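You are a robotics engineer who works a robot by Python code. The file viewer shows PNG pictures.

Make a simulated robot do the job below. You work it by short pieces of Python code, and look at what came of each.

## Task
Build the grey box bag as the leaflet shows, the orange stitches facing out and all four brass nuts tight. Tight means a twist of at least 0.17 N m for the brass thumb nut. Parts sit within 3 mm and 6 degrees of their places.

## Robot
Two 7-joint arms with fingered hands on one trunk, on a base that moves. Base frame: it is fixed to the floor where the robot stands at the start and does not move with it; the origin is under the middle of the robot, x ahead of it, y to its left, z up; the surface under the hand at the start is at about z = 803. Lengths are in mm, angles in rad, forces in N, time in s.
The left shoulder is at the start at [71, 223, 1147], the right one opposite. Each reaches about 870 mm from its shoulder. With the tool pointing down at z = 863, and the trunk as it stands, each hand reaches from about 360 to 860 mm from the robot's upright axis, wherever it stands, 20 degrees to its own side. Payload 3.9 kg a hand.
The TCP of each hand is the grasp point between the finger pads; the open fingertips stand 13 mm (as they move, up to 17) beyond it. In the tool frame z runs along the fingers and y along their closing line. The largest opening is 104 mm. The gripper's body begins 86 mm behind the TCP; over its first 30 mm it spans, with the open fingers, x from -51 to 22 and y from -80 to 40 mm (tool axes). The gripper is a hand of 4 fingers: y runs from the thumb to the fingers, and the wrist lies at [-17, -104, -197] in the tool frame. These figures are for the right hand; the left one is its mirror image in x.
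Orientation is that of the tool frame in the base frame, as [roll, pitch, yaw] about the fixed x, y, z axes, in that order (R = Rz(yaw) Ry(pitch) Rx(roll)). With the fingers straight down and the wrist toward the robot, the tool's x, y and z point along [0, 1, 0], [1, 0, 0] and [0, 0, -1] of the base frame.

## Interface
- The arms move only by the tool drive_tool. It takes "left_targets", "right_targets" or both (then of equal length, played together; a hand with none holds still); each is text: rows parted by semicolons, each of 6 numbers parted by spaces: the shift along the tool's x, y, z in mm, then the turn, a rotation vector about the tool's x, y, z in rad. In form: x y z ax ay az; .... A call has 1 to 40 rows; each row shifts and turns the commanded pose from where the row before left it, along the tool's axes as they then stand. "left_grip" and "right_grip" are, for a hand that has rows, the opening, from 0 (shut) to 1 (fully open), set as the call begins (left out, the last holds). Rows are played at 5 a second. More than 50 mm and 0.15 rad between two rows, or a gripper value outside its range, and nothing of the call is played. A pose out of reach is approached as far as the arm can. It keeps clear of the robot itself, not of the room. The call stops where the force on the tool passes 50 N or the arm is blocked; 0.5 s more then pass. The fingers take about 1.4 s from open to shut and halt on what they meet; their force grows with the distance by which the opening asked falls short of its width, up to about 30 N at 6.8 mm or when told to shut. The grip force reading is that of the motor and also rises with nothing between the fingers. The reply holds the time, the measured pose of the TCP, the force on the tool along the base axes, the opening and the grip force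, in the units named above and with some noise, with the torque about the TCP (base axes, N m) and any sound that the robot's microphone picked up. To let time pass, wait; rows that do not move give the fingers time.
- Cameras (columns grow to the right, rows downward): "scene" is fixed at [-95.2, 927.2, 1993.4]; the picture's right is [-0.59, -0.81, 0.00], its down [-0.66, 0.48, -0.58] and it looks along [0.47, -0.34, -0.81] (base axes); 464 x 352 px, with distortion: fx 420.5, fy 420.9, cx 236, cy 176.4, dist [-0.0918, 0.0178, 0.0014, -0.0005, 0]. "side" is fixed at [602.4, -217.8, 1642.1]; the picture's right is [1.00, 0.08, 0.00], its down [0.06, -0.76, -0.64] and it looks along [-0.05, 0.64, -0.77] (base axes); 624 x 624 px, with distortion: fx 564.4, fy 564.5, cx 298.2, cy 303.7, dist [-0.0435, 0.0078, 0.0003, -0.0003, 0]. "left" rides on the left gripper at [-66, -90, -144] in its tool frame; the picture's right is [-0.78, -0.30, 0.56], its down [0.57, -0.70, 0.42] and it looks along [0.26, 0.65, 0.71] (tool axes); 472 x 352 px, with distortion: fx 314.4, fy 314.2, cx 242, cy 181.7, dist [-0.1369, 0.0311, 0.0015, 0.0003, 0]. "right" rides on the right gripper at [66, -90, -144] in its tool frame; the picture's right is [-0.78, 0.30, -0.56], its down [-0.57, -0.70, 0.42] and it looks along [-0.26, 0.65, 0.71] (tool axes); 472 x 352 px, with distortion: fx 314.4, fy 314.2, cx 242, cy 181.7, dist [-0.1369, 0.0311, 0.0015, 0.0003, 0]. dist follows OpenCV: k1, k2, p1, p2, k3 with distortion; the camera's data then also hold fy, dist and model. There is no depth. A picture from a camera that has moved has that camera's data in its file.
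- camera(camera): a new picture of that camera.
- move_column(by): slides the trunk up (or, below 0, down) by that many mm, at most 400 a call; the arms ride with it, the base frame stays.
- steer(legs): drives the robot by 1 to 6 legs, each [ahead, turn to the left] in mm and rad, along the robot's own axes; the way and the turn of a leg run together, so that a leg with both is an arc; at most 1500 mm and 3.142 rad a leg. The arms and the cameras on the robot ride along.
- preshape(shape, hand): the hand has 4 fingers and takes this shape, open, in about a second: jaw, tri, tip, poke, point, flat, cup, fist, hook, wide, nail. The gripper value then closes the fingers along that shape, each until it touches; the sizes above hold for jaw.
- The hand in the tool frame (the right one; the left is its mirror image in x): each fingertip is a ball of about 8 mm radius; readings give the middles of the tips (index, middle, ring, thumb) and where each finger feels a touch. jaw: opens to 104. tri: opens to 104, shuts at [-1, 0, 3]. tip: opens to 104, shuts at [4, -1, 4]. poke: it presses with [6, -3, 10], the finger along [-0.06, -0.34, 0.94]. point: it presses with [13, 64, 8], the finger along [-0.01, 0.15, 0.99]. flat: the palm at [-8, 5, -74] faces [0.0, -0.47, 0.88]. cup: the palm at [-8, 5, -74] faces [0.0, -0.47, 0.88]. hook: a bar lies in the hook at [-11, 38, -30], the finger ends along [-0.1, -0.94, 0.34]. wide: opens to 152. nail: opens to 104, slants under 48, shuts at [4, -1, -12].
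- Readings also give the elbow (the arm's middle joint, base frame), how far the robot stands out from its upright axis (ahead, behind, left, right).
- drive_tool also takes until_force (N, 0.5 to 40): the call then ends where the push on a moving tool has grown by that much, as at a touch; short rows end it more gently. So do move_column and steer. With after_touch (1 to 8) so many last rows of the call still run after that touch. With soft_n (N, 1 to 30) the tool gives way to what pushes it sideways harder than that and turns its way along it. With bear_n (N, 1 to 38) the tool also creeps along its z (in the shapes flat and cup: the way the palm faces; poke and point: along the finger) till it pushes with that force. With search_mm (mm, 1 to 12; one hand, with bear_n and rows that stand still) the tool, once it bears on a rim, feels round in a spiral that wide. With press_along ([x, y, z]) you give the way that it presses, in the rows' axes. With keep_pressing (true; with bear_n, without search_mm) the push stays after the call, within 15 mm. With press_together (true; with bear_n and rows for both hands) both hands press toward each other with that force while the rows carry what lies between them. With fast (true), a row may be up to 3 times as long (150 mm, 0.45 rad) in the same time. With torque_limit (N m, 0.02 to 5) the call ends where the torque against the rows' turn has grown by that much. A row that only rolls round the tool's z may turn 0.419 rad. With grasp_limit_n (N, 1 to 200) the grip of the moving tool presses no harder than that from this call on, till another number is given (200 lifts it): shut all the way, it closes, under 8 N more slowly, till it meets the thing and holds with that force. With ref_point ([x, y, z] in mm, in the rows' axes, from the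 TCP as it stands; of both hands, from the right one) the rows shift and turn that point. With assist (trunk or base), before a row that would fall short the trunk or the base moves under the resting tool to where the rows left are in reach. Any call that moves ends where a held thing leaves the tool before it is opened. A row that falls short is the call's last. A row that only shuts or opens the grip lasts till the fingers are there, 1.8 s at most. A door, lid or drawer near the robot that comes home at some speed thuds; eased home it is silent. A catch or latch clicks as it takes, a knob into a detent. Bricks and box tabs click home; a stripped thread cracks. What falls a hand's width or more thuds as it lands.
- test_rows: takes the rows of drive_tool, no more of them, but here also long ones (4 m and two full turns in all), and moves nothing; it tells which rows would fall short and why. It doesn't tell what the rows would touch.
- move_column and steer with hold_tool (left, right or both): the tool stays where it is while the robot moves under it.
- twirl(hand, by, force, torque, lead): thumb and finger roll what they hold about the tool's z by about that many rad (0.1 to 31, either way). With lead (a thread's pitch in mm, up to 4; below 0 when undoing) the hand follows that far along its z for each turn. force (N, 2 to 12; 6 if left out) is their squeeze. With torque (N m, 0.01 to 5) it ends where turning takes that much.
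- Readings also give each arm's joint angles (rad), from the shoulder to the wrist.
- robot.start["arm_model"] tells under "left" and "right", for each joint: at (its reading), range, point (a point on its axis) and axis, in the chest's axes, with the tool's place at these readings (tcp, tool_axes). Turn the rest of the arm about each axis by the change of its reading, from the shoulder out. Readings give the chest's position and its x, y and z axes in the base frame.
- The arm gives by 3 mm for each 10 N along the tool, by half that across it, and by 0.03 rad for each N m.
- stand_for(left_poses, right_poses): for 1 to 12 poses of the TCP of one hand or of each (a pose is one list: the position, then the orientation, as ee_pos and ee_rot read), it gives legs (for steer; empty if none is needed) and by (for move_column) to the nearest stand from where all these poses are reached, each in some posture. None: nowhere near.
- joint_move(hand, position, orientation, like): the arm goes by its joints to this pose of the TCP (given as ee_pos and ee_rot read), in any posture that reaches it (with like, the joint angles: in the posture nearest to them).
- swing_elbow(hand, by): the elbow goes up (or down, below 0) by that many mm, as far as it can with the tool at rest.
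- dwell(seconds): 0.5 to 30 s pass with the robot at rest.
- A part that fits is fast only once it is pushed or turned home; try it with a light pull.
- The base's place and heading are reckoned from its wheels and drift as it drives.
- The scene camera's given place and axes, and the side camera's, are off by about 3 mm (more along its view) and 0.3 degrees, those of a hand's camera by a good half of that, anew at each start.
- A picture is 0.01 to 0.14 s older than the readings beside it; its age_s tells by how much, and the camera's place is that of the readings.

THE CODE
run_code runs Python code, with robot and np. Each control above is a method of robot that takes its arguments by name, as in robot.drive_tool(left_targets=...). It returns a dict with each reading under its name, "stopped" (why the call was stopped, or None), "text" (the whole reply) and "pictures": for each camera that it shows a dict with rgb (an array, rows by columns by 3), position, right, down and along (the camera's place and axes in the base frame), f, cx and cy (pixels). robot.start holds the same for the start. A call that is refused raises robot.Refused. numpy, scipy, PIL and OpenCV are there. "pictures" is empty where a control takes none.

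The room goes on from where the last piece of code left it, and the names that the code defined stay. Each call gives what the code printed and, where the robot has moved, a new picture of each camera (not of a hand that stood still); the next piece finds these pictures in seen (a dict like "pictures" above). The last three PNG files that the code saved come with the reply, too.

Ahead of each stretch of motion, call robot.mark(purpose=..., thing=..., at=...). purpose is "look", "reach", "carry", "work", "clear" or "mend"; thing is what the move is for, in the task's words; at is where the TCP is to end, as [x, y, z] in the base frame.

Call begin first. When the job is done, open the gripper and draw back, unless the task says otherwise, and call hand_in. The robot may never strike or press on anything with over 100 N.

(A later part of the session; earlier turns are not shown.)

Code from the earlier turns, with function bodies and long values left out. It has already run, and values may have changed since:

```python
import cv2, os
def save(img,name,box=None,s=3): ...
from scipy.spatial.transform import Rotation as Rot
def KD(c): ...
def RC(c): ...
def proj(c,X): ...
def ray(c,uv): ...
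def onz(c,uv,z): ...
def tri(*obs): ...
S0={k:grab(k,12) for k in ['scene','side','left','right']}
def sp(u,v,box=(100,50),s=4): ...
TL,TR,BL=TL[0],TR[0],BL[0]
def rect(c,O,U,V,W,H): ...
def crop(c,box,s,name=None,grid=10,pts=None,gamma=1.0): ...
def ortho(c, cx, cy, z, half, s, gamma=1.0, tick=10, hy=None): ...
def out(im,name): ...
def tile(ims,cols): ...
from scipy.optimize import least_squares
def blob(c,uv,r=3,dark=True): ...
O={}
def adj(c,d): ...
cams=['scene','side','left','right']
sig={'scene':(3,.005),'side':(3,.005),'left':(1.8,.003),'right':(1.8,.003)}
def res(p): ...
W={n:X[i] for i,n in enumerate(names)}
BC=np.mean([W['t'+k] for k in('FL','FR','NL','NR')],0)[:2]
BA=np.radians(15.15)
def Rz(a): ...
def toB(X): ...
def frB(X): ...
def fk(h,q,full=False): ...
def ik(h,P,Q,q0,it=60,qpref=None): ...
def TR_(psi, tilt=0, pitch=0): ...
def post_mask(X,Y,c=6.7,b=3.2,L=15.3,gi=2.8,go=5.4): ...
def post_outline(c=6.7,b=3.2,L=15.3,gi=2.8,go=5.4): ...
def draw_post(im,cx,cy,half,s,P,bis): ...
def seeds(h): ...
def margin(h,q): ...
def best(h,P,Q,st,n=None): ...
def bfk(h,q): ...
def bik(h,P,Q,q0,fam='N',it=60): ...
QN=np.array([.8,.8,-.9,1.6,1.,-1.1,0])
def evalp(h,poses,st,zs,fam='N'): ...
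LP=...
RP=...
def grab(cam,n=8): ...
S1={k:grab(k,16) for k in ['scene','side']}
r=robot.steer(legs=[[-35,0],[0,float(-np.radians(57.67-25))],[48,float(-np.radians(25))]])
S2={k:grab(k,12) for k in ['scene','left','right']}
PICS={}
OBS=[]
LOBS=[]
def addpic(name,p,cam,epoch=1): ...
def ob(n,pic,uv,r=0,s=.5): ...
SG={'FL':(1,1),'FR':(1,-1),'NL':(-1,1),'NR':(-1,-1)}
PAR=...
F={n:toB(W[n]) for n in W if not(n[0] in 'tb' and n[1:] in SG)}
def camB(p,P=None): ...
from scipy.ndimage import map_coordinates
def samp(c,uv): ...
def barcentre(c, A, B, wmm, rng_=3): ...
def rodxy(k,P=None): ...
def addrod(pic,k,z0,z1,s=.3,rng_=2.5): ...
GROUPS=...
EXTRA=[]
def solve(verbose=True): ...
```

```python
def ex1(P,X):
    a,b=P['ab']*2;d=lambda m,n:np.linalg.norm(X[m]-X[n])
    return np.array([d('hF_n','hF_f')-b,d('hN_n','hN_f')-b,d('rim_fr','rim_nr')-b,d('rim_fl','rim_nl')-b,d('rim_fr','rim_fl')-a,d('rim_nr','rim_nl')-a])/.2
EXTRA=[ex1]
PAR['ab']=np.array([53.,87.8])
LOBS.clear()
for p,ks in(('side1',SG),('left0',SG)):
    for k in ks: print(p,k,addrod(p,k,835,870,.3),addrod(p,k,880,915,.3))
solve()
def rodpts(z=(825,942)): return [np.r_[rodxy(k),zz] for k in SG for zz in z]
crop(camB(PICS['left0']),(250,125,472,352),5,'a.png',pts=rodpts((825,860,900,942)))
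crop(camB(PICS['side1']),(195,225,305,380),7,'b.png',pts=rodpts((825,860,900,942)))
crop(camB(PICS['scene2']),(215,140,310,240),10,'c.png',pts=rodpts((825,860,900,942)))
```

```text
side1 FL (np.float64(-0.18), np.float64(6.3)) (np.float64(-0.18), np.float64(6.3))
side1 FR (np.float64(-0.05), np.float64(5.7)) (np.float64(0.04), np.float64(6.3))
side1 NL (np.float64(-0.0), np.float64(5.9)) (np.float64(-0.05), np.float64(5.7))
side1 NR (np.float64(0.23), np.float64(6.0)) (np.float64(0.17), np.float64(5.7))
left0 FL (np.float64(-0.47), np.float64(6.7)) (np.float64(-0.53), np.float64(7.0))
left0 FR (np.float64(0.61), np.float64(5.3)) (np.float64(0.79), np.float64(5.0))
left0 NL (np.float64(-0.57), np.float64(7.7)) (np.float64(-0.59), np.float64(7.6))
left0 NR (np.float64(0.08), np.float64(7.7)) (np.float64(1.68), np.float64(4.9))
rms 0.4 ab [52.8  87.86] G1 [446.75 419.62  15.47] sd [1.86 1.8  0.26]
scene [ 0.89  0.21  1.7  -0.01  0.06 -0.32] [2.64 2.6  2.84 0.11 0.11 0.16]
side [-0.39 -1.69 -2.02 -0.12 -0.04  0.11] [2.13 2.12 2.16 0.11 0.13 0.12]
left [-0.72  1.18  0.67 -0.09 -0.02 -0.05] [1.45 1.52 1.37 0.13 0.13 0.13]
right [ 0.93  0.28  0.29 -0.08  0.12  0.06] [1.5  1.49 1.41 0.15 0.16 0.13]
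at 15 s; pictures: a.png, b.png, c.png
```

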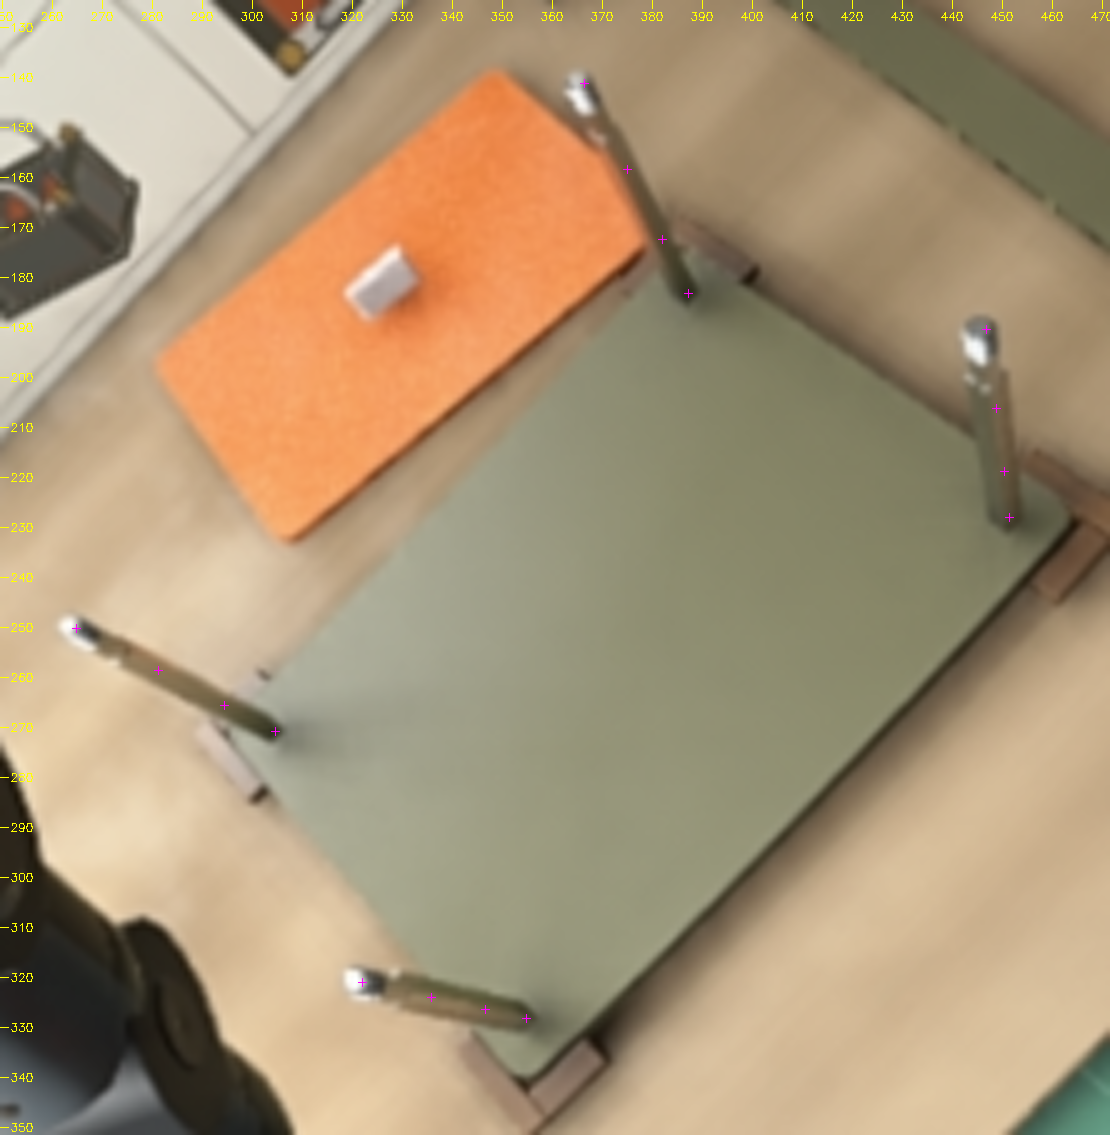

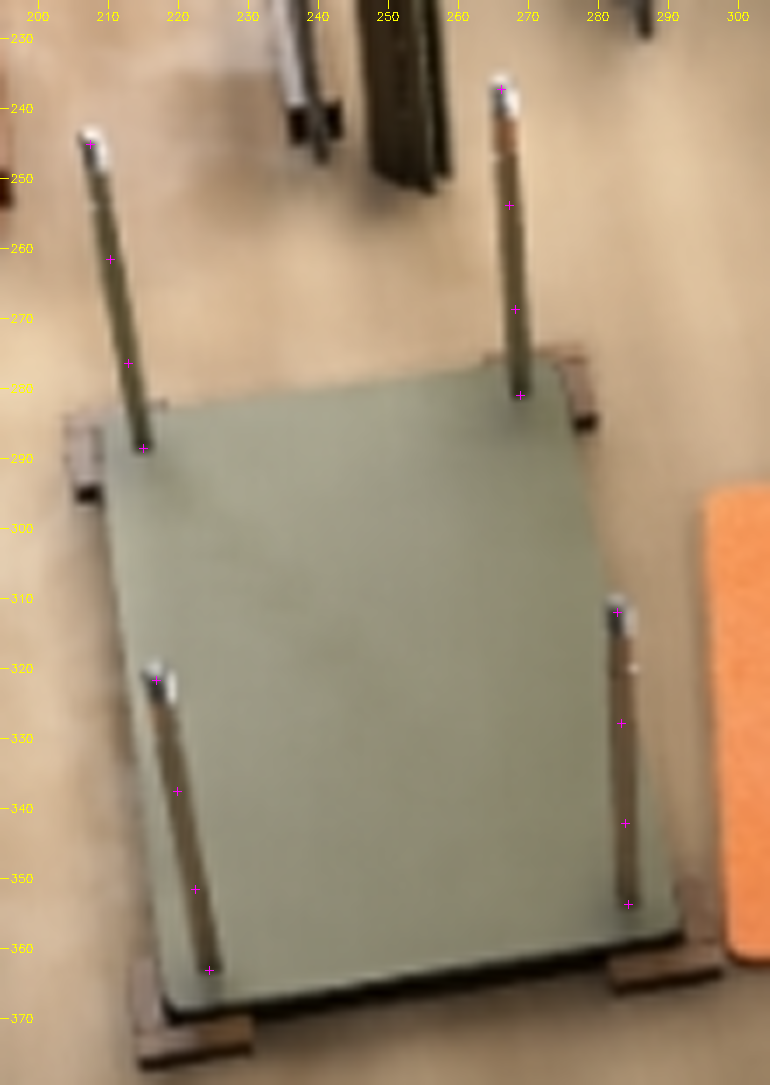

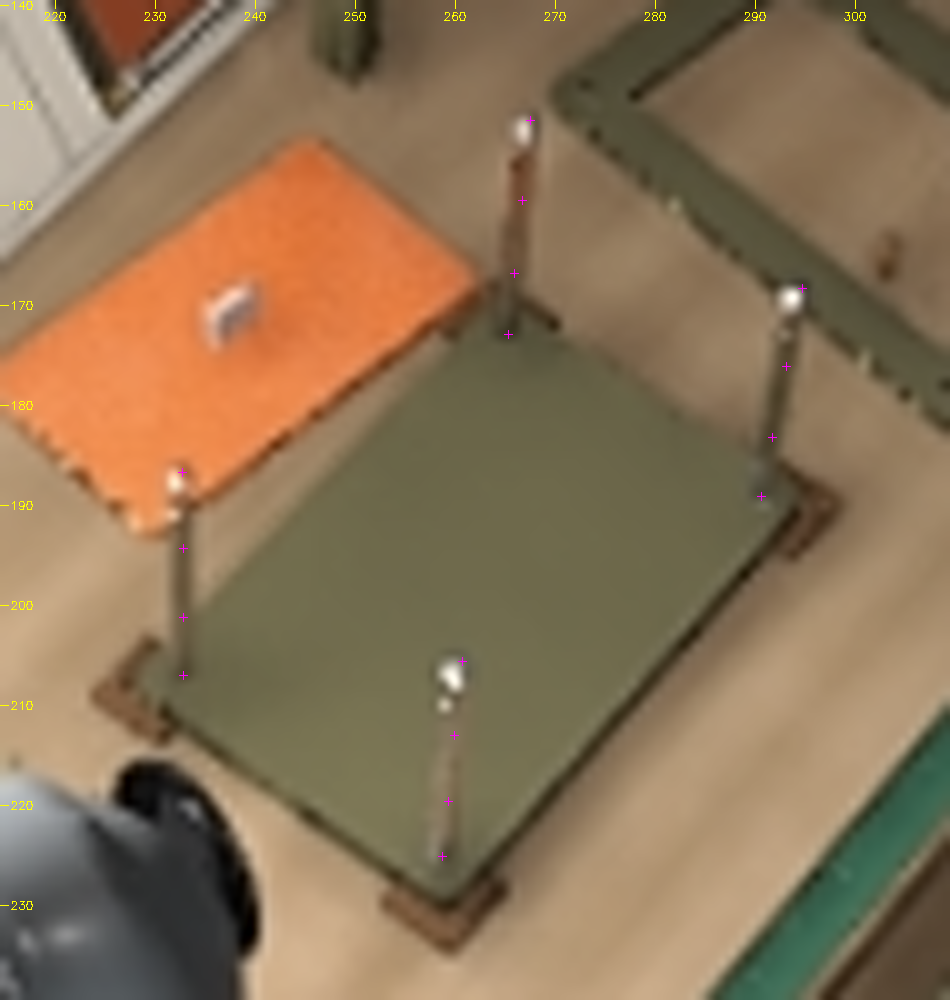

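```python
from scipy.spatial.transform import Slerp
LAST=r;LOG=[]
def r2B(P,Q):
    G=PAR['G1'];R=Rz(G[2]);return (np.array(P,float)-np.r_[G[:2],0])@R,R.T@Q
def B2r(P,Q=np.eye(3)):
    G=PAR['G1'];R=Rz(G[2]);return R@np.array(P,float)+np.r_[G[:2],0],R@Q
def meas_r(h,r=None):
    r=r or LAST;return np.array(r[h+'_ee_pos'],float),Rot.from_euler('xyz',r[h+'_ee_rot']).as_matrix()
def meas(h,r=None): return r2B(*meas_r(h,r))
CMD={h:meas_r(h) for h in('left','right')}
def cmd(h): return r2B(*CMD[h])
def angs(Q):
    y=Q[:,1];psi=np.degrees(np.arctan2(y[1],y[0]));e=Rot.from_matrix(TR_(psi).T@Q).as_euler('XYZ',degrees=True)
    return np.array([psi,e[1],e[0]])
def stand():
    p,q=r2B(LAST['chest position'],np.array(LAST['chest axes']).T);return (p[0],p[1],np.degrees(np.arctan2(q[1,0],q[0,0]))),p[2]
def path(h,wps,v=38,w=.13,rad=30,n=None,ease=True,start=None):
    # wps: list of (P,Q) in the bag frame; corners rounded; returns the list of poses, one per row
    P0,Q0=start or cmd(h);Ps=[P0];Qs=[Q0]
    for P,Q in wps:Ps.append(np.array(P,float));Qs.append(Qs[-1] if Q is None else Q)
    Ps=np.array(Ps);Rs=Rot.from_matrix(np.array(Qs))
    dl=np.linalg.norm(np.diff(Ps,axis=0),axis=1);da=(Rs[:-1].inv()*Rs[1:]).magnitude()
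    d=np.maximum(np.maximum(dl/v,da/w),1e-4);T=np.r_[0,np.cumsum(d)]
    def lin(t):
        t=np.clip(t,0,T[-1]);return np.array([np.interp(t,T,Ps[:,k]) for k in range(3)]),Slerp(T,Rs)(t)
    rr=np.broadcast_to(rad,len(wps))/v
    def at(t):
        for i in range(1,len(T)-1):
            b=min(rr[i-1],d[i-1]/2,d[i]/2)
            if abs(t-T[i])<b:
                s=(t-T[i]+b)/2/b;pa,ra=lin(T[i]-b+s*b);pb,rb=lin(T[i]+s*b)
                return pa*(1-s)+pb*s,(ra*Rot.from_rotvec((ra.inv()*rb).as_rotvec()*s)).as_matrix()
        p,q=lin(t);return p,q.as_matrix()
    N=n or max(1,int(np.ceil(T[-1]+(1.9 if ease and T[-1]>.3 else 0)-1e-6)))
    ww=np.ones(N)
    if ease and N>=3:
        k=np.arange(N);ww=np.minimum(1,np.minimum((k+1)/2.6,(N-k)/3.2))
    return [at(t) for t in np.cumsum(ww)/ww.sum()*T[-1]]
def torows(h,poses):
    P,Q=cmd(h);o=[]
    for p,q in poses:
        o.append(np.r_[(p-P)@Q,Rot.from_matrix(Q.T@q).as_rotvec()]);P,Q=p,q
    return '; '.join('%.3f %.3f %.3f %.5f %.5f %.5f'%tuple(x) for x in o)
def show(r,hs=('left','right')):
    for h in hs:
        P,Q=meas(h,r);Pc,Qc=cmd(h);Rb=Rz(PAR['G1'][2])
        print(h[0].upper(),'t',r['time'],'P',P.round(1),'ang',angs(Q).round(2),'dP',(P-Pc).round(1),'dR',np.degrees(Rot.from_matrix(Q@Qc.T).as_rotvec()).round(2),'F',(np.array(r[h+'_contact_force'])@Rb).round(1),'M',(np.array(r[h+'_moment'])@Rb).round(2),'w',r[h+'_width'],'g',r[h+'_grasp_force'],'\n   q',r[h+'_joint angles'],'elb',r2B(r[h+'_elbow'],np.eye(3))[0].round(),'tips',r[h+'_fingertips'])
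    known=('time','left_ee','right_ee','left_contact_force:','right_contact_force:','left_moment:','right_moment:','left_width','right_width','left_grasp','right_grasp','left_shape','right_shape','left_fingertips','right_fingertips','left_joint','right_joint','left_elbow','right_elbow','trunk travel','robot x','stands out','chest','stops so far')
    for l in r['text'].split('\n'):
        if not l.startswith(known):print('   >>',l)
def done(r,hs,reset=False,quiet=False):
    global LAST;LAST=r;LOG.append(r)
    if reset or r['stopped']:
        for h in hs:CMD[h]=meas_r(h,r)
    if not quiet:show(r,hs)
    return r
def drive(left=None,right=None,lg=None,rg=None,reset=False,quiet=False,**kw):
    a={};ps={'left':left,'right':right};hs=[h for h in ps if ps[h] is not None];N=max(len(ps[h]) for h in hs)
    for h in hs:
        ps[h]=list(ps[h])+[ps[h][-1]]*(N-len(ps[h]));a[h+'_targets']=torows(h,ps[h])
    if lg is not None:a['left_grip']=float(lg)
    if rg is not None:a['right_grip']=float(rg)
    r=robot.drive_tool(**a,**kw)
    for h in hs:CMD[h]=B2r(*ps[h][-1])
    return done(r,hs,reset or 'bear_n' in kw or 'soft_n' in kw,quiet)
def test(h,poses): print(robot.test_rows(**{h+'_targets':torows(h,poses)})['text'])
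def mark(p,thing,P): robot.mark(purpose=p,thing=thing,at=[float(x) for x in B2r(P)[0].round(1)])
def column(by,**kw):
    r=robot.move_column(by=float(by),**kw)
    for h in CMD:
        if kw.get('hold_tool') not in(h,'both'):CMD[h]=(CMD[h][0]+[0,0,by],CMD[h][1])
    return done(r,('left','right'))
def look(cam,name,n=8): return camB(addpic(name,grab(cam,n),cam))
st,zc=stand();print(st,zc);show(LAST)
zs=[1148,1200,1250,1280,1320,1360,1400]
for h,PP,fam in(('left',LP,'N'),('right',RP,'N'),('right',RP,'P')):
    PP=dict(PP)
    if h=='right':PP.update({'D5lo':((352,-248,885),(5,0)),'D5t':((352,-248,895),(5,-15)),'hF-90':((286,-328,880),(-90,35)),'hN-90':((-27,-392,880),(-90,0)),'rim-99':((8,-235,822),(-99,0)),'NR-90m':((-53,-88,980),(-90,0))})
    m=evalp(h,list(PP.values()),st,zs,fam)[0]
    for i,n in enumerate(PP):print(h[0],fam,n.ljust(7),' '.join('%4.2f'%x if x>=0 else '  - ' for x in m[i]))
```

```text
(np.float64(-435.3310716251579), np.float64(-38.30381222094301), np.float64(-1.0792943490743003)) 1148.6
L t 15.5 P [ -27.5  411.4 1115.2] ang [-1.13 -0.06  0.15] dP [0. 0. 0.] dR [0. 0. 0.] F [ 0.5 -0.5 -0.1] M [0.   0.   0.03] w 103.9 g 0.1 
   q [0.072, 1.009, 0.801, 2.274, 1.278, -1.972, 0.293] elb [-321.  440. 1014.] tips [[-12.0, 59.2, 2.6], [11.2, 59.8, 4.3], [35.5, 60.0, -1.0], [-0.3, -59.9, 1.2]]
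R t 15.5 P [ 169.3   -0.3 1136.7] ang [-1.02  0.    0.15] dP [0. 0. 0.] dR [0. 0. 0.] F [-0.6  0.4 -0.3] M [0.01 0.01 0.  ] w 103.7 g 0.0 
   q [1.801, 0.684, -1.162, 1.314, -1.861, 1.504, -2.133] elb [ -82. -317. 1268.] tips [[12.4, 59.4, 2.9], [-10.5, 59.9, 4.2], [-35.0, 60.2, 0.4], [0.1, -60.1, 1.1]]
l N A45     0.68 0.74 0.80 0.86 0.94 0.81 0.58
l N A-45    0.72 0.71 0.46   -    -    -    - 
l N A-45t   1.05 1.11 1.19 1.22 1.11 0.97 0.74
l N A-45t-    -    -    -    -    -    -    - 
l N FL0     0.07 0.15 0.26 0.33 0.43 0.54 0.66
l N FL0h      -    -  0.04 0.07 0.14 0.21 0.30
l N FL90      -    -    -  0.02 0.05 0.12 0.18
l N B45     0.03 0.14 0.20 0.29 0.41 0.51 0.61
l N NL0       -    -  0.04 0.10 0.20 0.31 0.44
l N NL0h      -    -    -    -    -    -  0.08
l N LW1     0.65 0.70 0.78 0.84 0.93 1.04 1.17
l N LW2     0.38 0.43 0.51 0.57 0.66 0.77 0.89
l N LWn       -  0.15 0.22 0.27 0.35 0.45 0.57
l N LWnh      -    -    -  0.07 0.16 0.21 0.28
l N LWf     0.25 0.29 0.33 0.35 0.37 0.39 0.40
l N LWfh    0.11 0.18 0.23 0.26 0.30 0.33 0.36
l N LWf30   0.31 0.35 0.38 0.39 0.41 0.42 0.32
l N SW1       -  0.05 0.14 0.21 0.32 0.43 0.56
l N SW2     0.14 0.20 0.29 0.38 0.46 0.57 0.68
l N SW2r    0.15 0.23 0.29 0.33 0.33 0.30 0.25
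l N SWL     0.22 0.26 0.32 0.37 0.44 0.53 0.64
l N SWR90     -    -    -    -    -    -  0.03
l N SWR-90  0.34 0.38 0.45 0.50 0.58 0.68 0.79
l N D1        -    -    -  0.08 0.20 0.33 0.47
l N D2        -    -  0.08 0.18 0.30 0.45 0.54
l N Dp      0.26 0.31 0.39 0.44 0.52 0.62 0.73
l N n1      0.10 0.22 0.40 0.48 0.60 0.72 0.78
r N C76     0.81 0.86 0.91 0.94 0.97 0.96 0.87
r N C-14    0.58 0.58 0.62 0.67 0.74 0.83 0.79
r N D5      0.97 0.90 0.77 0.66 0.34   -    - 
r N FR0     0.18 0.27 0.38 0.46 0.56 0.67 0.79
r N FR-90     -    -    -    -    -  0.04 0.12
r N NR0       -  0.14 0.21 0.26 0.35 0.45 0.57
r N NR-90     -    -    -    -    -  0.05 0.10
r N NR-90h  0.02 0.02   -    -    -    -    - 
r N NR90    0.07 0.12 0.19 0.24 0.33 0.42 0.53
r N lin     0.47 0.53 0.64 0.68 0.63 0.58 0.52
r N linp    0.25 0.38 0.52 0.60 0.65 0.63 0.60
r N rim81   0.38 0.46 0.56 0.63 0.74 0.87 1.02
r N rimp    0.17 0.26 0.27 0.35 0.47 0.58 0.65
r N hN      0.50 0.55 0.61 0.66 0.75 0.85 0.86
r N hF        -    -    -    -    -    -    - 
r N hFt     0.77 0.81 0.78 0.61   -    -    - 
r N hpn       -  0.03 0.09 0.17 0.32 0.43 0.52
r N hpf     0.29 0.32 0.39 0.40 0.41 0.48 0.57
r N n2      0.84 0.94 1.06 1.10 1.02 0.93 0.78
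r N n4        -  0.03 0.18 0.27 0.41 0.55 0.68
r N D5lo    0.96 0.86 0.70 0.54   -    -    - 
r N D5t     0.91 0.87 0.72 0.59 0.32   -    - 
r N hF-90   0.46 0.46 0.46 0.45 0.44 0.45 0.16
r N hN-90   0.06 0.12 0.17 0.24 0.31 0.38 0.45
r N rim-99    -  0.02 0.09 0.14 0.20 0.26 0.29
r N NR-90m  0.02   -    -    -    -    -  0.02
r P C76       -    -    -    -    -    -    - 
r P C-14    0.86 0.77 0.69 0.65 0.60 0.56 0.53
r P D5        -    -    -    -    -    -    - 
r P FR0     0.46 0.49 0.54 0.48 0.40 0.33 0.27
r P FR-90   0.36 0.40 0.42 0.43 0.45 0.47 0.49
r P NR0     0.14 0.18 0.25 0.30 0.33 0.26 0.21
r P NR-90   0.42 0.46 0.48 0.49 0.49 0.49 0.50
r P NR-90h  0.26 0.33 0.39 0.42 0.45 0.47 0.48
r P NR90      -    -    -    -    -    -    - 
r P lin     0.77 0.70 0.63 0.60 0.56 0.52 0.51
r P linp    0.56 0.63 0.54 0.49 0.43 0.37 0.32
r P rim81     -    -    -    -    -    -    - 
r P rimp    0.49 0.52 0.58 0.62 0.57 0.50 0.44
r P hN        -    -    -    -    -    -    - 
r P hF        -    -    -    -    -    -    - 
r P hFt       -    -    -    -    -    -    - 
r P hpn     0.36 0.36 0.39 0.42 0.47 0.54 0.55
r P hpf     0.64 0.64 0.67 0.69 0.69 0.62 0.56
r P n2      0.61 0.67 0.71 0.72 0.69 0.55 0.15
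r P n4        -    -  0.02 0.04 0.02 0.02   - 
r P D5lo      -    -    -    -    -    -    - 
r P D5t     0.15 0.15 0.08   -    -    -    - 
r P hF-90   0.73 0.69 0.67 0.66 0.65 0.49   - 
r P hN-90   0.35 0.42 0.49 0.53 0.59 0.64 0.64
r P rim-99  0.42 0.46 0.49 0.52 0.55 0.59 0.64
r P NR-90m  0.35 0.41 0.45 0.46 0.48 0.49 0.49
at 15 s; pictures: none, as the robot has not moved
```

```python
def chest(zc=None):
    p,q=r2B(LAST['chest position'],np.array(LAST['chest axes']).T)
    if zc:p=np.r_[p[:2],zc]
    return p,q
def ikB(h,P,Q,zc=None,q0=None,fam='N'):
    p,q=chest(zc);qq,m,pts=bik(h,((np.array(P,float)-p)@q)[None],(q.T@Q)[None],QN if q0 is None else np.array(q0),fam,100);return qq[0],m[0],pts[0]@q.T+p
def fkB(h,qs,zc=None):
    p,q=chest(zc);P,Q,pts,_=bfk(h,np.atleast_2d(qs));return P@q.T+p,q@Q,pts@q.T+p
q0=np.array(LAST['right_joint angles'])
for tgt in [(240,-300,1080),(270,-290,1040)]:
  for seed in (QN,[1.2,.9,-1.4,1.3,.8,-.8,.8],[.6,.5,-.4,1.4,.4,-1.2,.3]):
    q1,m,pts=ikB('right',tgt,TR_(5,8),1248,seed);print(tgt,q1,m,pts[3].round())
    P,Q,pts=fkB('right',np.linspace(q0,q1,9),1248);print(P.round().tolist())
test('right',path('right',[((240,-300,1080),TR_(5,8))]))
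```

```text
(240, -300, 1080) [ 0.98  1.19 -0.84  1.71  1.2  -1.06  0.69] 0.7993766434900702 [-181. -493. 1227.]
[[169.0, -1.0, 1239.0], [132.0, 78.0, 1262.0], [123.0, 110.0, 1344.0], [166.0, 77.0, 1431.0], [245.0, -12.0, 1467.0], [320.0, -122.0, 1425.0], [352.0, -217.0, 1318.0], [323.0, -277.0, 1189.0], [240.0, -300.0, 1080.0]]
(240, -300, 1080) [ 1.11  1.26 -1.04  1.73  1.27 -0.96  0.73] 0.7879293148830564 [-182. -496. 1258.]
[[169.0, -1.0, 1239.0], [132.0, 73.0, 1259.0], [123.0, 105.0, 1334.0], [163.0, 78.0, 1416.0], [240.0, -1.0, 1452.0], [315.0, -106.0, 1415.0], [348.0, -203.0, 1314.0], [321.0, -270.0, 1189.0], [240.0, -300.0, 1080.0]]
(240, -300, 1080) [ 0.9   1.12 -0.72  1.7   1.14 -1.13  0.66] 0.8084080888173124 [-179. -488. 1205.]
[[169.0, -1.0, 1239.0], [131.0, 83.0, 1264.0], [123.0, 115.0, 1351.0], [167.0, 77.0, 1442.0], [247.0, -17.0, 1478.0], [323.0, -131.0, 1432.0], [354.0, -226.0, 1320.0], [324.0, -282.0, 1189.0], [240.0, -300.0, 1080.0]]
(270, -290, 1040) [ 0.96  1.04 -0.85  1.56  1.11 -1.03  0.64] 0.9555401115055537 [-158. -468. 1198.]
[[169.0, -1.0, 1239.0], [135.0, 81.0, 1258.0], [131.0, 118.0, 1335.0], [178.0, 88.0, 1418.0], [262.0, 3.0, 1450.0], [341.0, -108.0, 1403.0], [377.0, -206.0, 1290.0], [350.0, -268.0, 1155.0], [270.0, -290.0, 1040.0]]
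(270, -290, 1040) [ 1.08  1.12 -1.05  1.57  1.2  -0.93  0.69] 0.9419136874859395 [-157. -474. 1230.]
[[169.0, -1.0, 1239.0], [135.0, 75.0, 1254.0], [130.0, 112.0, 1324.0], [176.0, 89.0, 1401.0], [257.0, 12.0, 1432.0], [336.0, -93.0, 1390.0], [373.0, -191.0, 1284.0], [348.0, -259.0, 1154.0], [270.0, -290.0, 1040.0]]
(270, -290, 1040) [ 0.87  0.94 -0.67  1.54  1.02 -1.13  0.58] 0.8786174165065583 [-157. -456. 1167.]
[[169.0, -1.0, 1239.0], [134.0, 88.0, 1261.0], [130.0, 125.0, 1345.0], [178.0, 91.0, 1434.0], [264.0, -3.0, 1467.0], [345.0, -119.0, 1415.0], [380.0, -217.0, 1296.0], [352.0, -274.0, 1156.0], [270.0, -290.0, 1040.0]]
every row is in reach
right fingertips at the last pose, as now bent (base frame): [[808.0, 227.0, 1080.0], [817.0, 206.0, 1076.0], [825.0, 183.0, 1077.0], [701.0, 174.0, 1080.0]]
at 15 s; pictures: scene, side
```

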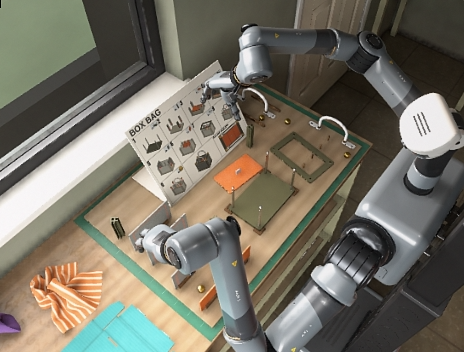

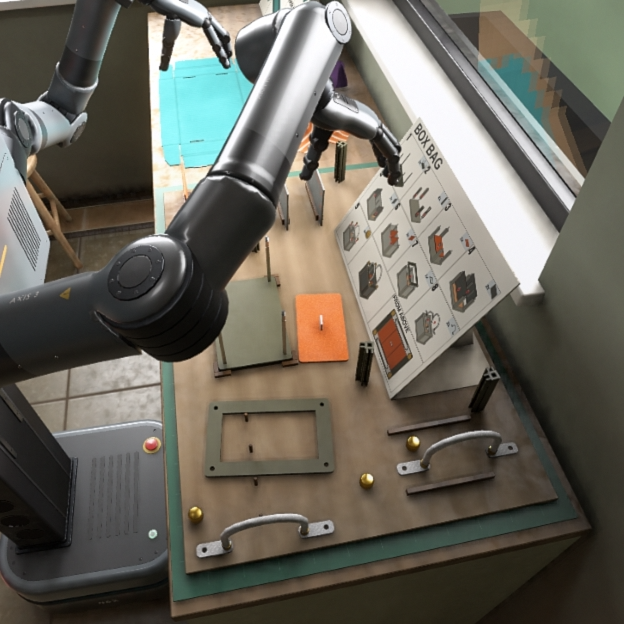

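```python
tgt=(190,-290,1110)
mark('reach','corner post',tgt)
column(100)
done(robot.preshape(shape='tip',hand='right'),['right'])
q1,m,pts=ikB('right',tgt,TR_(5,5),None,[1.,1.,-.9,1.6,1.1,-1.,.6]);print(q1,m)
Pr,Qr=B2r(tgt,TR_(5,5))
try:
    r=robot.joint_move(hand='right',position=Pr.tolist(),orientation=Rot.from_matrix(Qr).as_euler('xyz').tolist(),like=q1.tolist())
    CMD['right']=(Pr,Qr);done(r,['right'])
except robot.Refused as e: print('refused',e)
```

```text
L t 17.3 P [ -26.9  412.2 1213.7] ang [-1.25 -0.11  0.15] dP [ 0.6  0.8 -1.5] dR [-0.06  0.   -0.11] F [-0.3  0.5  0.4] M [-0.02 -0.   -0.02] w 103.9 g 0.0 
   q [0.07, 1.007, 0.801, 2.274, 1.274, -1.97, 0.291] elb [-322.  438. 1112.] tips [[-12.0, 59.2, 2.6], [11.2, 59.8, 4.3], [35.5, 60.0, -1.0], [-0.3, -59.9, 1.2]]
R t 17.3 P [ 168.3   -0.5 1236. ] ang [-1.13  0.    0.09] dP [-1.  -0.2 -0.7] dR [-0.   -0.06 -0.11] F [-0.3 -0.7  0.1] M [ 0.01  0.03 -0.02] w 103.7 g 0.1 
   q [1.801, 0.686, -1.166, 1.318, -1.859, 1.501, -2.131] elb [ -83. -318. 1371.] tips [[12.4, 59.4, 2.9], [-10.5, 59.9, 4.2], [-35.0, 60.2, 0.4], [0.1, -60.1, 1.1]]
R t 18.2 P [ 168.5    0.4 1237.6] ang [-1.13  0.    0.09] dP [-0.9  0.7  0.9] dR [-0.   -0.06 -0.11] F [-0.4 -0.3  0.3] M [-0.03  0.02  0.02] w 98.2 g 0.1 
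   q [1.803, 0.686, -1.164, 1.318, -1.859, 1.503, -2.131] elb [ -83. -318. 1371.] tips [[11.8, 57.8, 3.1], [-11.0, -3.0, -41.1], [-29.5, -7.2, -49.2], [0.1, -60.1, 1.1]]
[ 1.05  1.38 -0.93  1.96  1.23 -1.07  0.83] 0.5564957177453653
R t 22.4 P [ 190.6 -291.2 1110.5] ang [4.89 5.04 0.03] dP [ 0.6 -1.2  0.5] dR [ 0.04  0.04 -0.11] F [ 0.2 -1.  -0.5] M [ 0.04 -0.01  0.01] w 97.9 g 0.0 
   q [1.025, 1.37, -0.904, 1.957, 1.218, -1.077, 0.826] elb [-214. -513. 1266.] tips [[11.8, 57.8, 3.1], [-10.9, -2.8, -44.9], [-30.0, -6.8, -53.7], [0.1, -60.1, 1.1]]
at 22 s; pictures: scene, right, left, side
```

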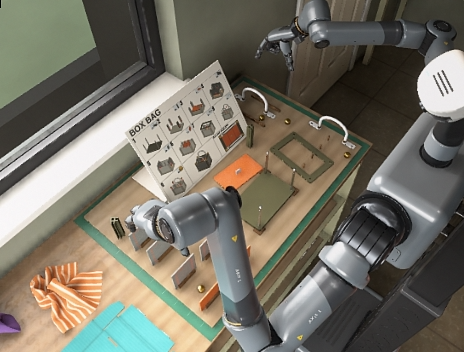

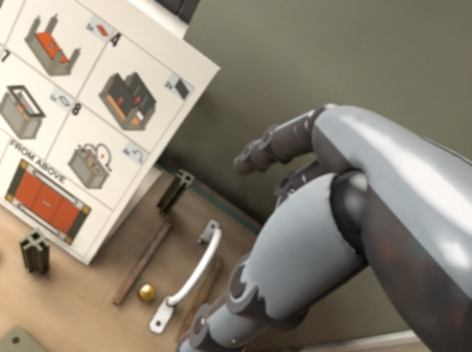

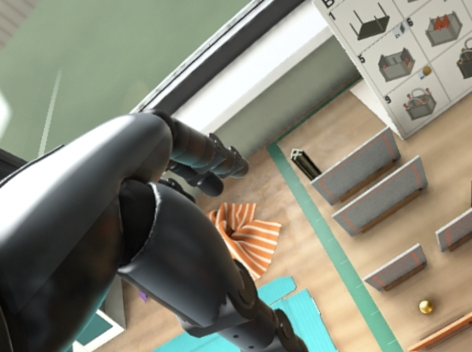

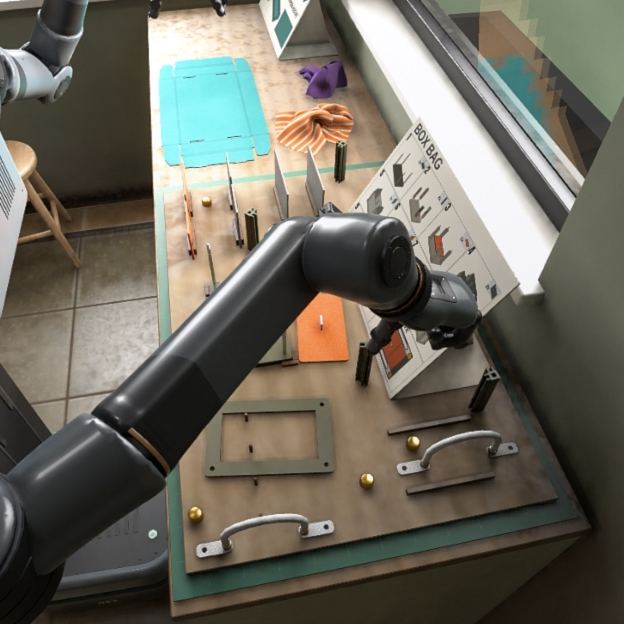

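```python
c=look('right','right3')
crop(c,(0,150,240,352),6,'a.png',pts=[F[n] for n in('pC','pD','n2','hF_n','hF_f','rim_fl')],gamma=.8)
```

```text
at 22 s; pictures: a.png
```

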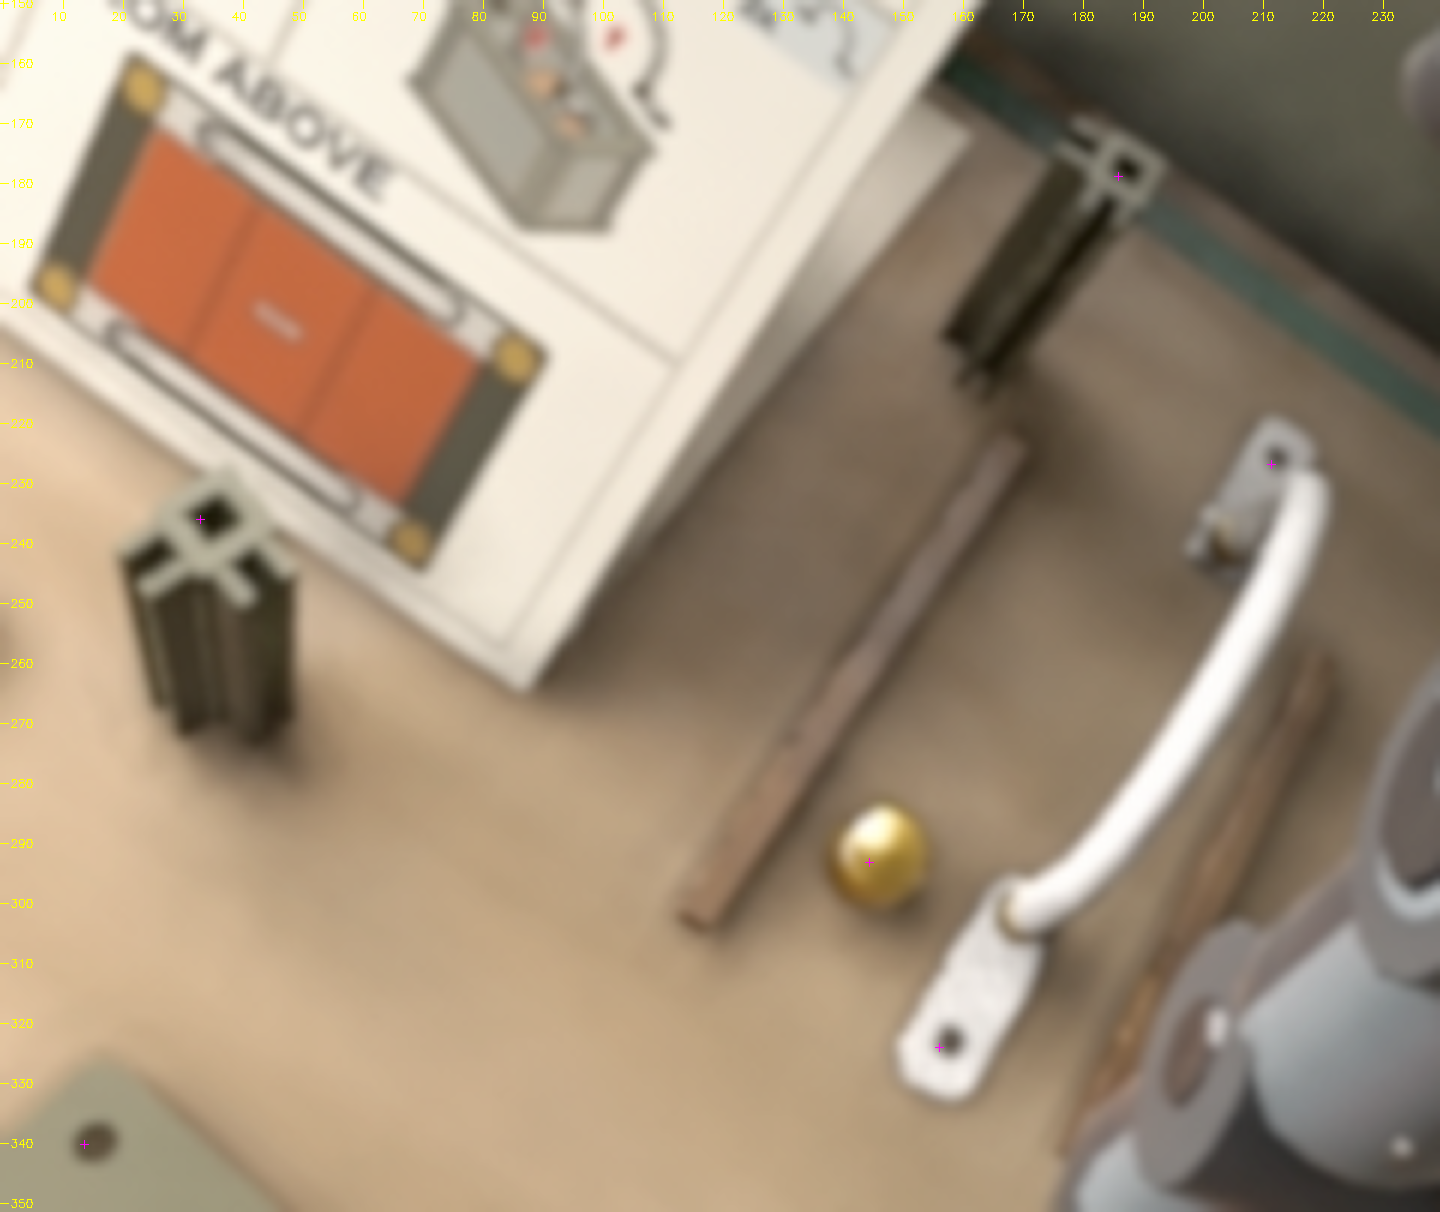

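```python
ob('pC','right3',(35.3,235.5),4);ob('pD','right3',(186.9,177.6),2.8);ob('hF_n','right3',(157.8,323),3.8);ob('hF_f','right3',(212.2,225.6),2.8);ob('rim_fl','right3',(15.3,339.7),5);ob('n2','right3',(146,292.3))
solve()
print(F['pD'],F['pC'])
def dirv(a): return np.array([np.cos(np.radians(a)),np.sin(np.radians(a)),0])
Q=TR_(5,5);Pg=F['pD']-4.3*dirv(5)-Q@[4,-1,4]+[0,0,-13]
hov=Pg+[0,0,42]
mark('reach','corner post',Pg)
ps=path('right',[(hov+[-25,-12,45],Q),(hov,Q)],rad=40);test('right',ps)
drive(right=ps,rg=.46)
c=look('right','right4')
crop(c,(100,100,340,352),5,'a.png',pts=[F[n] for n in('pD','hF_f')],gamma=.8)
```

```text
rms 0.42 ab [52.88 88.  ] G1 [448.21 418.55  15.64] sd [1.44 1.59 0.17]
scene [ 0.45  0.63  0.55 -0.    0.05 -0.31] [2.58 2.58 2.48 0.11 0.11 0.15]
side [ 0.39 -1.71 -3.18 -0.13 -0.06  0.12] [2.04 2.01 2.06 0.11 0.12 0.11]
left [-0.5   0.86  0.57 -0.12 -0.04 -0.08] [1.39 1.46 1.34 0.12 0.13 0.12]
right [ 0.52  0.59  0.86 -0.05  0.17  0.11] [1.44 1.4  1.34 0.13 0.15 0.12]
[ 352.83 -247.33  913.18] [ 180.44 -155.95  913.18]
every row is in reach
right fingertips at the last pose, as now bent (base frame): [[903.0, 302.0, 944.0], [856.0, 255.0, 990.0], [859.0, 235.0, 997.0], [797.0, 249.0, 945.0]]
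R t 24.6 P [ 350.1 -249.6  944.1] ang [4.89 4.98 0.03] dP [ 0.1  2.4 -1.7] dR [-0.02  0.03 -0.11] F [0.3 0.7 0. ] M [0.01 0.03 0.  ] w 46.8 g 0.1 
   q [1.136, 0.644, -1.094, 0.941, 1.107, -0.806, 0.499] elb [ -93. -362. 1179.] tips [[9.5, 29.8, 4.5], [-10.9, -2.8, -44.9], [-30.0, -6.8, -53.7], [-0.4, -32.4, 1.9]]
   >> right joints allow a turn about the tool's z of: [1.047, -0.349]
at 25 s; pictures: scene, right, side, a.png
```

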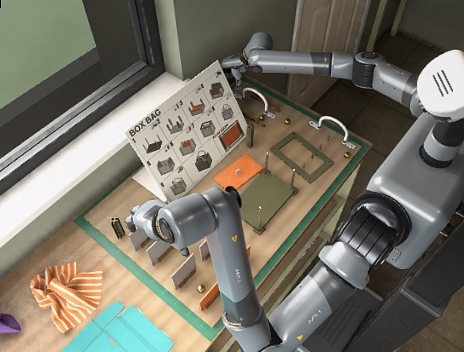

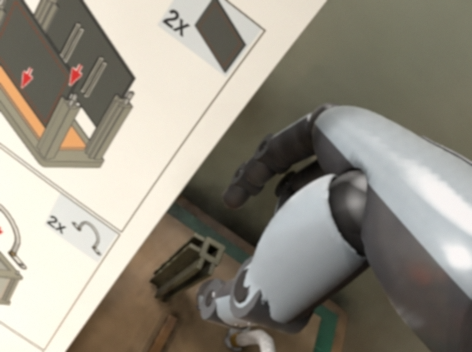

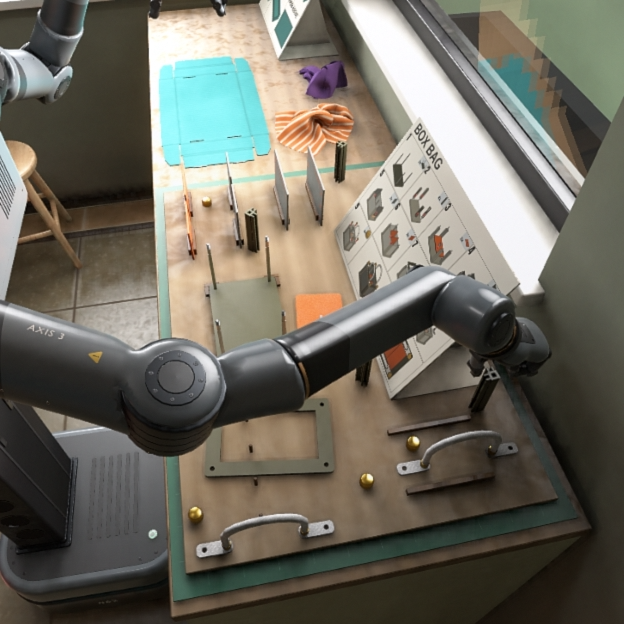

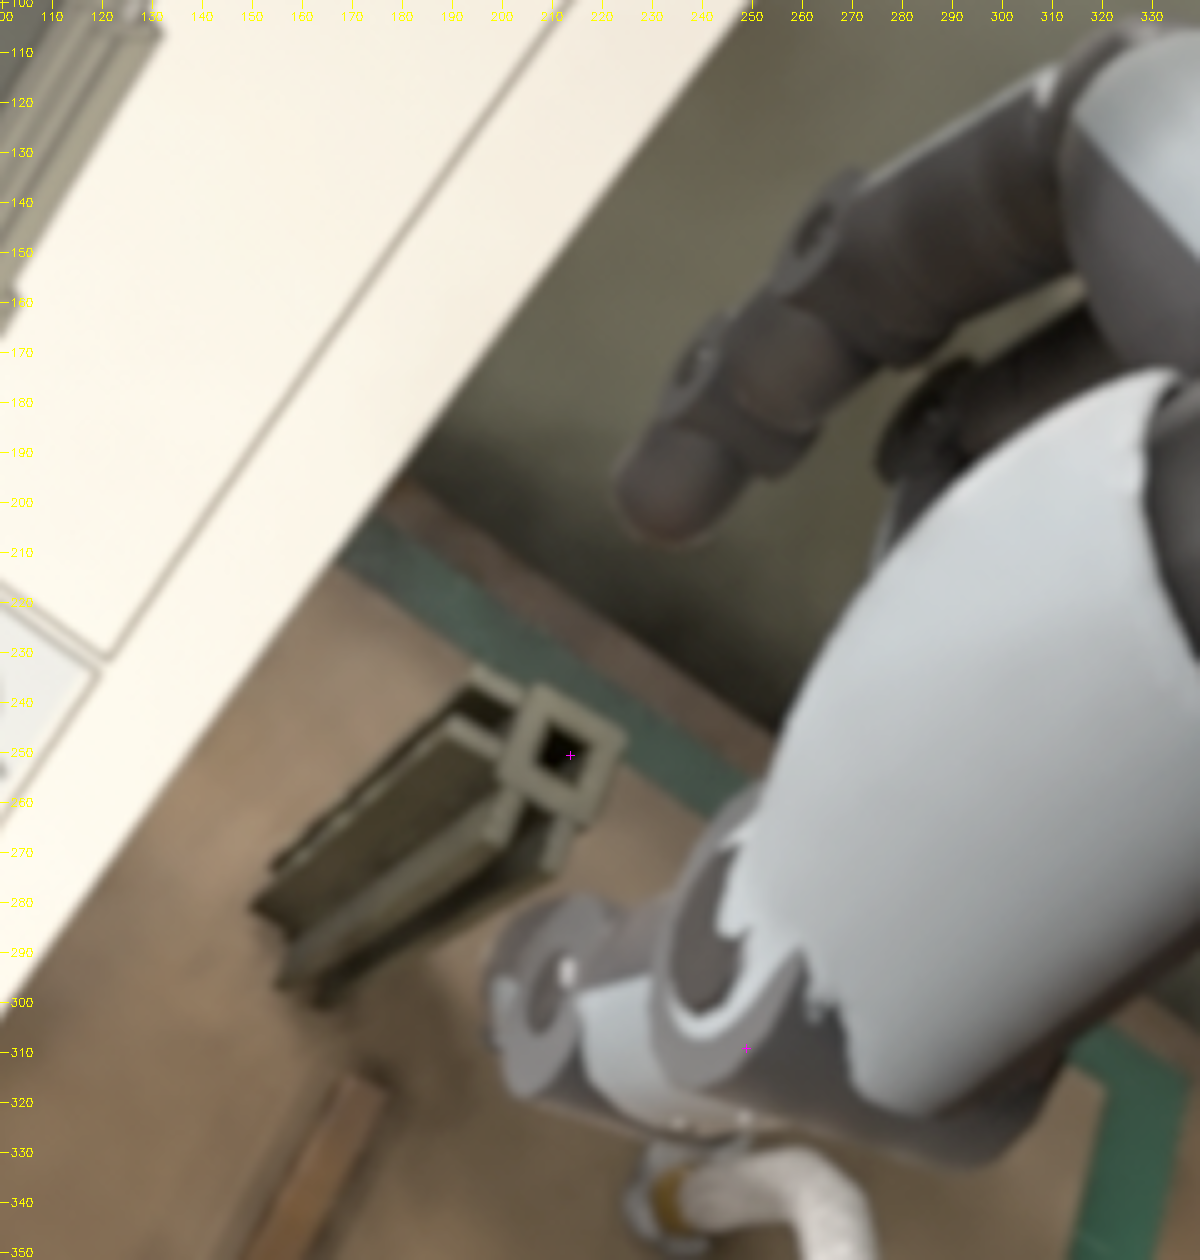

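```python
PD=dict(c=6.7,b=3.2,L=15.3,gi=2.8,go=5.4)
def drawl(c,box,s,lines,name=None,gamma=.8,pts=None):
    im=crop(c,box,s,gamma=gamma,pts=pts)
    for L in lines:
        L=np.asarray(L,float);L=np.concatenate([np.linspace(L[i],L[i+1],6) for i in range(len(L)-1)])
        pp=(proj(c,L)-box[:2]+.5)*s-.5
        cv2.polylines(im,[np.round(pp*8).astype(np.int32)],False,(255,0,255),1,cv2.LINE_AA,3)
    if name:out(im,name)
    return im
def postlines(P,R,zs=(0,-98),pd=None):
    o=[]
    for z in zs:
        for l in post_outline(**(pd or PD)):
            l=np.r_[l,l[:1]];o.append(np.c_[l,np.full(len(l),z)]@R.T+P)
    return o
def fit_top(c,P,bis,free=False):
    # match the bright top face to the profile model, in the plane of the top
    from scipy.ndimage import gaussian_filter
    g=np.arange(-19,19.01,.25);X,Y=np.meshgrid(g,g)
    def img(x):
        R=Rz(np.radians(x[2]-45));Pw=np.stack([X,Y,0*X],-1)@R.T+[x[0],x[1],P[2]];return samp(c,proj(c,Pw)).mean(-1)
    def soft(pd):
        f=lambda a:np.clip(a/.25+.5,0,1);cc,b,L,gi,go=pd
        m=f(cc-abs(X))*f(cc-abs(Y));m=np.maximum(m,f(X)*f(L-X)*f(abs(Y)-gi)*f(go-abs(Y)));m=np.maximum(m,f(Y)*f(L-Y)*f(abs(X)-gi)*f(go-abs(X)))
        return m*(1-f(b-abs(X))*f(b-abs(Y)))
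    sg=.9*((P-c['position'])@c['along'])/c['f']/.25
    def cost(x):
        m=gaussian_filter(soft(x[3:] if free else list(PD.values())),sg);I=img(x)
        gm=np.array(np.gradient(m));gi=np.array(np.gradient(gaussian_filter(I,1)))
        return -(gm*gi).sum()/np.sqrt((gm**2).sum())
    from scipy.optimize import minimize
    x0=np.r_[P[:2],bis,list(PD.values()) if free else []]
    s=minimize(cost,x0,method='Nelder-Mead',options=dict(initial_simplex=x0+np.r_[np.zeros((1,len(x0))),np.diag(np.r_[.7,.7,2,[.3]*(len(x0)-3)])],xatol=.02,fatol=.01,maxiter=1500))
    return s.x
c=camB(PICS['right4']);x=fit_top(c,F['pD'],140,True);print(x)
for p,n,b in(('right3','pC',211),('side1','pC',211),('side1','pD',140),('right3','pD',140),('side1','pA',180),('left2','pA',180),('side1','pB',0)):print(p,n,fit_top(camB(PICS[p]),F[n],b),F[n])
pd=dict(zip(PD,x[3:]))
drawl(c,(140,220,240,310),12,postlines(np.r_[x[:2],F['pD'][2]],Rz(np.radians(x[2]-45)),pd=pd),'a.png')
crop(c,(0,0,280,200),5,'b.png')
```

```text
[ 352.42 -246.1   141.09    7.25    3.41   15.1     2.49    5.47]
right3 pC [ 180.18 -156.15  209.69] [ 180.44 -155.95  913.18]
side1 pC [ 180.32 -156.43  208.43] [ 180.44 -155.95  913.18]
side1 pD [ 353.22 -247.71  140.09] [ 352.83 -247.33  913.18]
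right3 pD [ 353.21 -247.09  141.24] [ 352.83 -247.33  913.18]
side1 pA [269.1  386.56 177.91] [268.57 387.64 913.18]
left2 pA [269.48 388.04 178.89] [268.57 387.64 913.18]
side1 pB [ 33.55 195.87  -1.87] [ 34.1  196.15 913.19]
at 25 s; pictures: a.png, b.png
```

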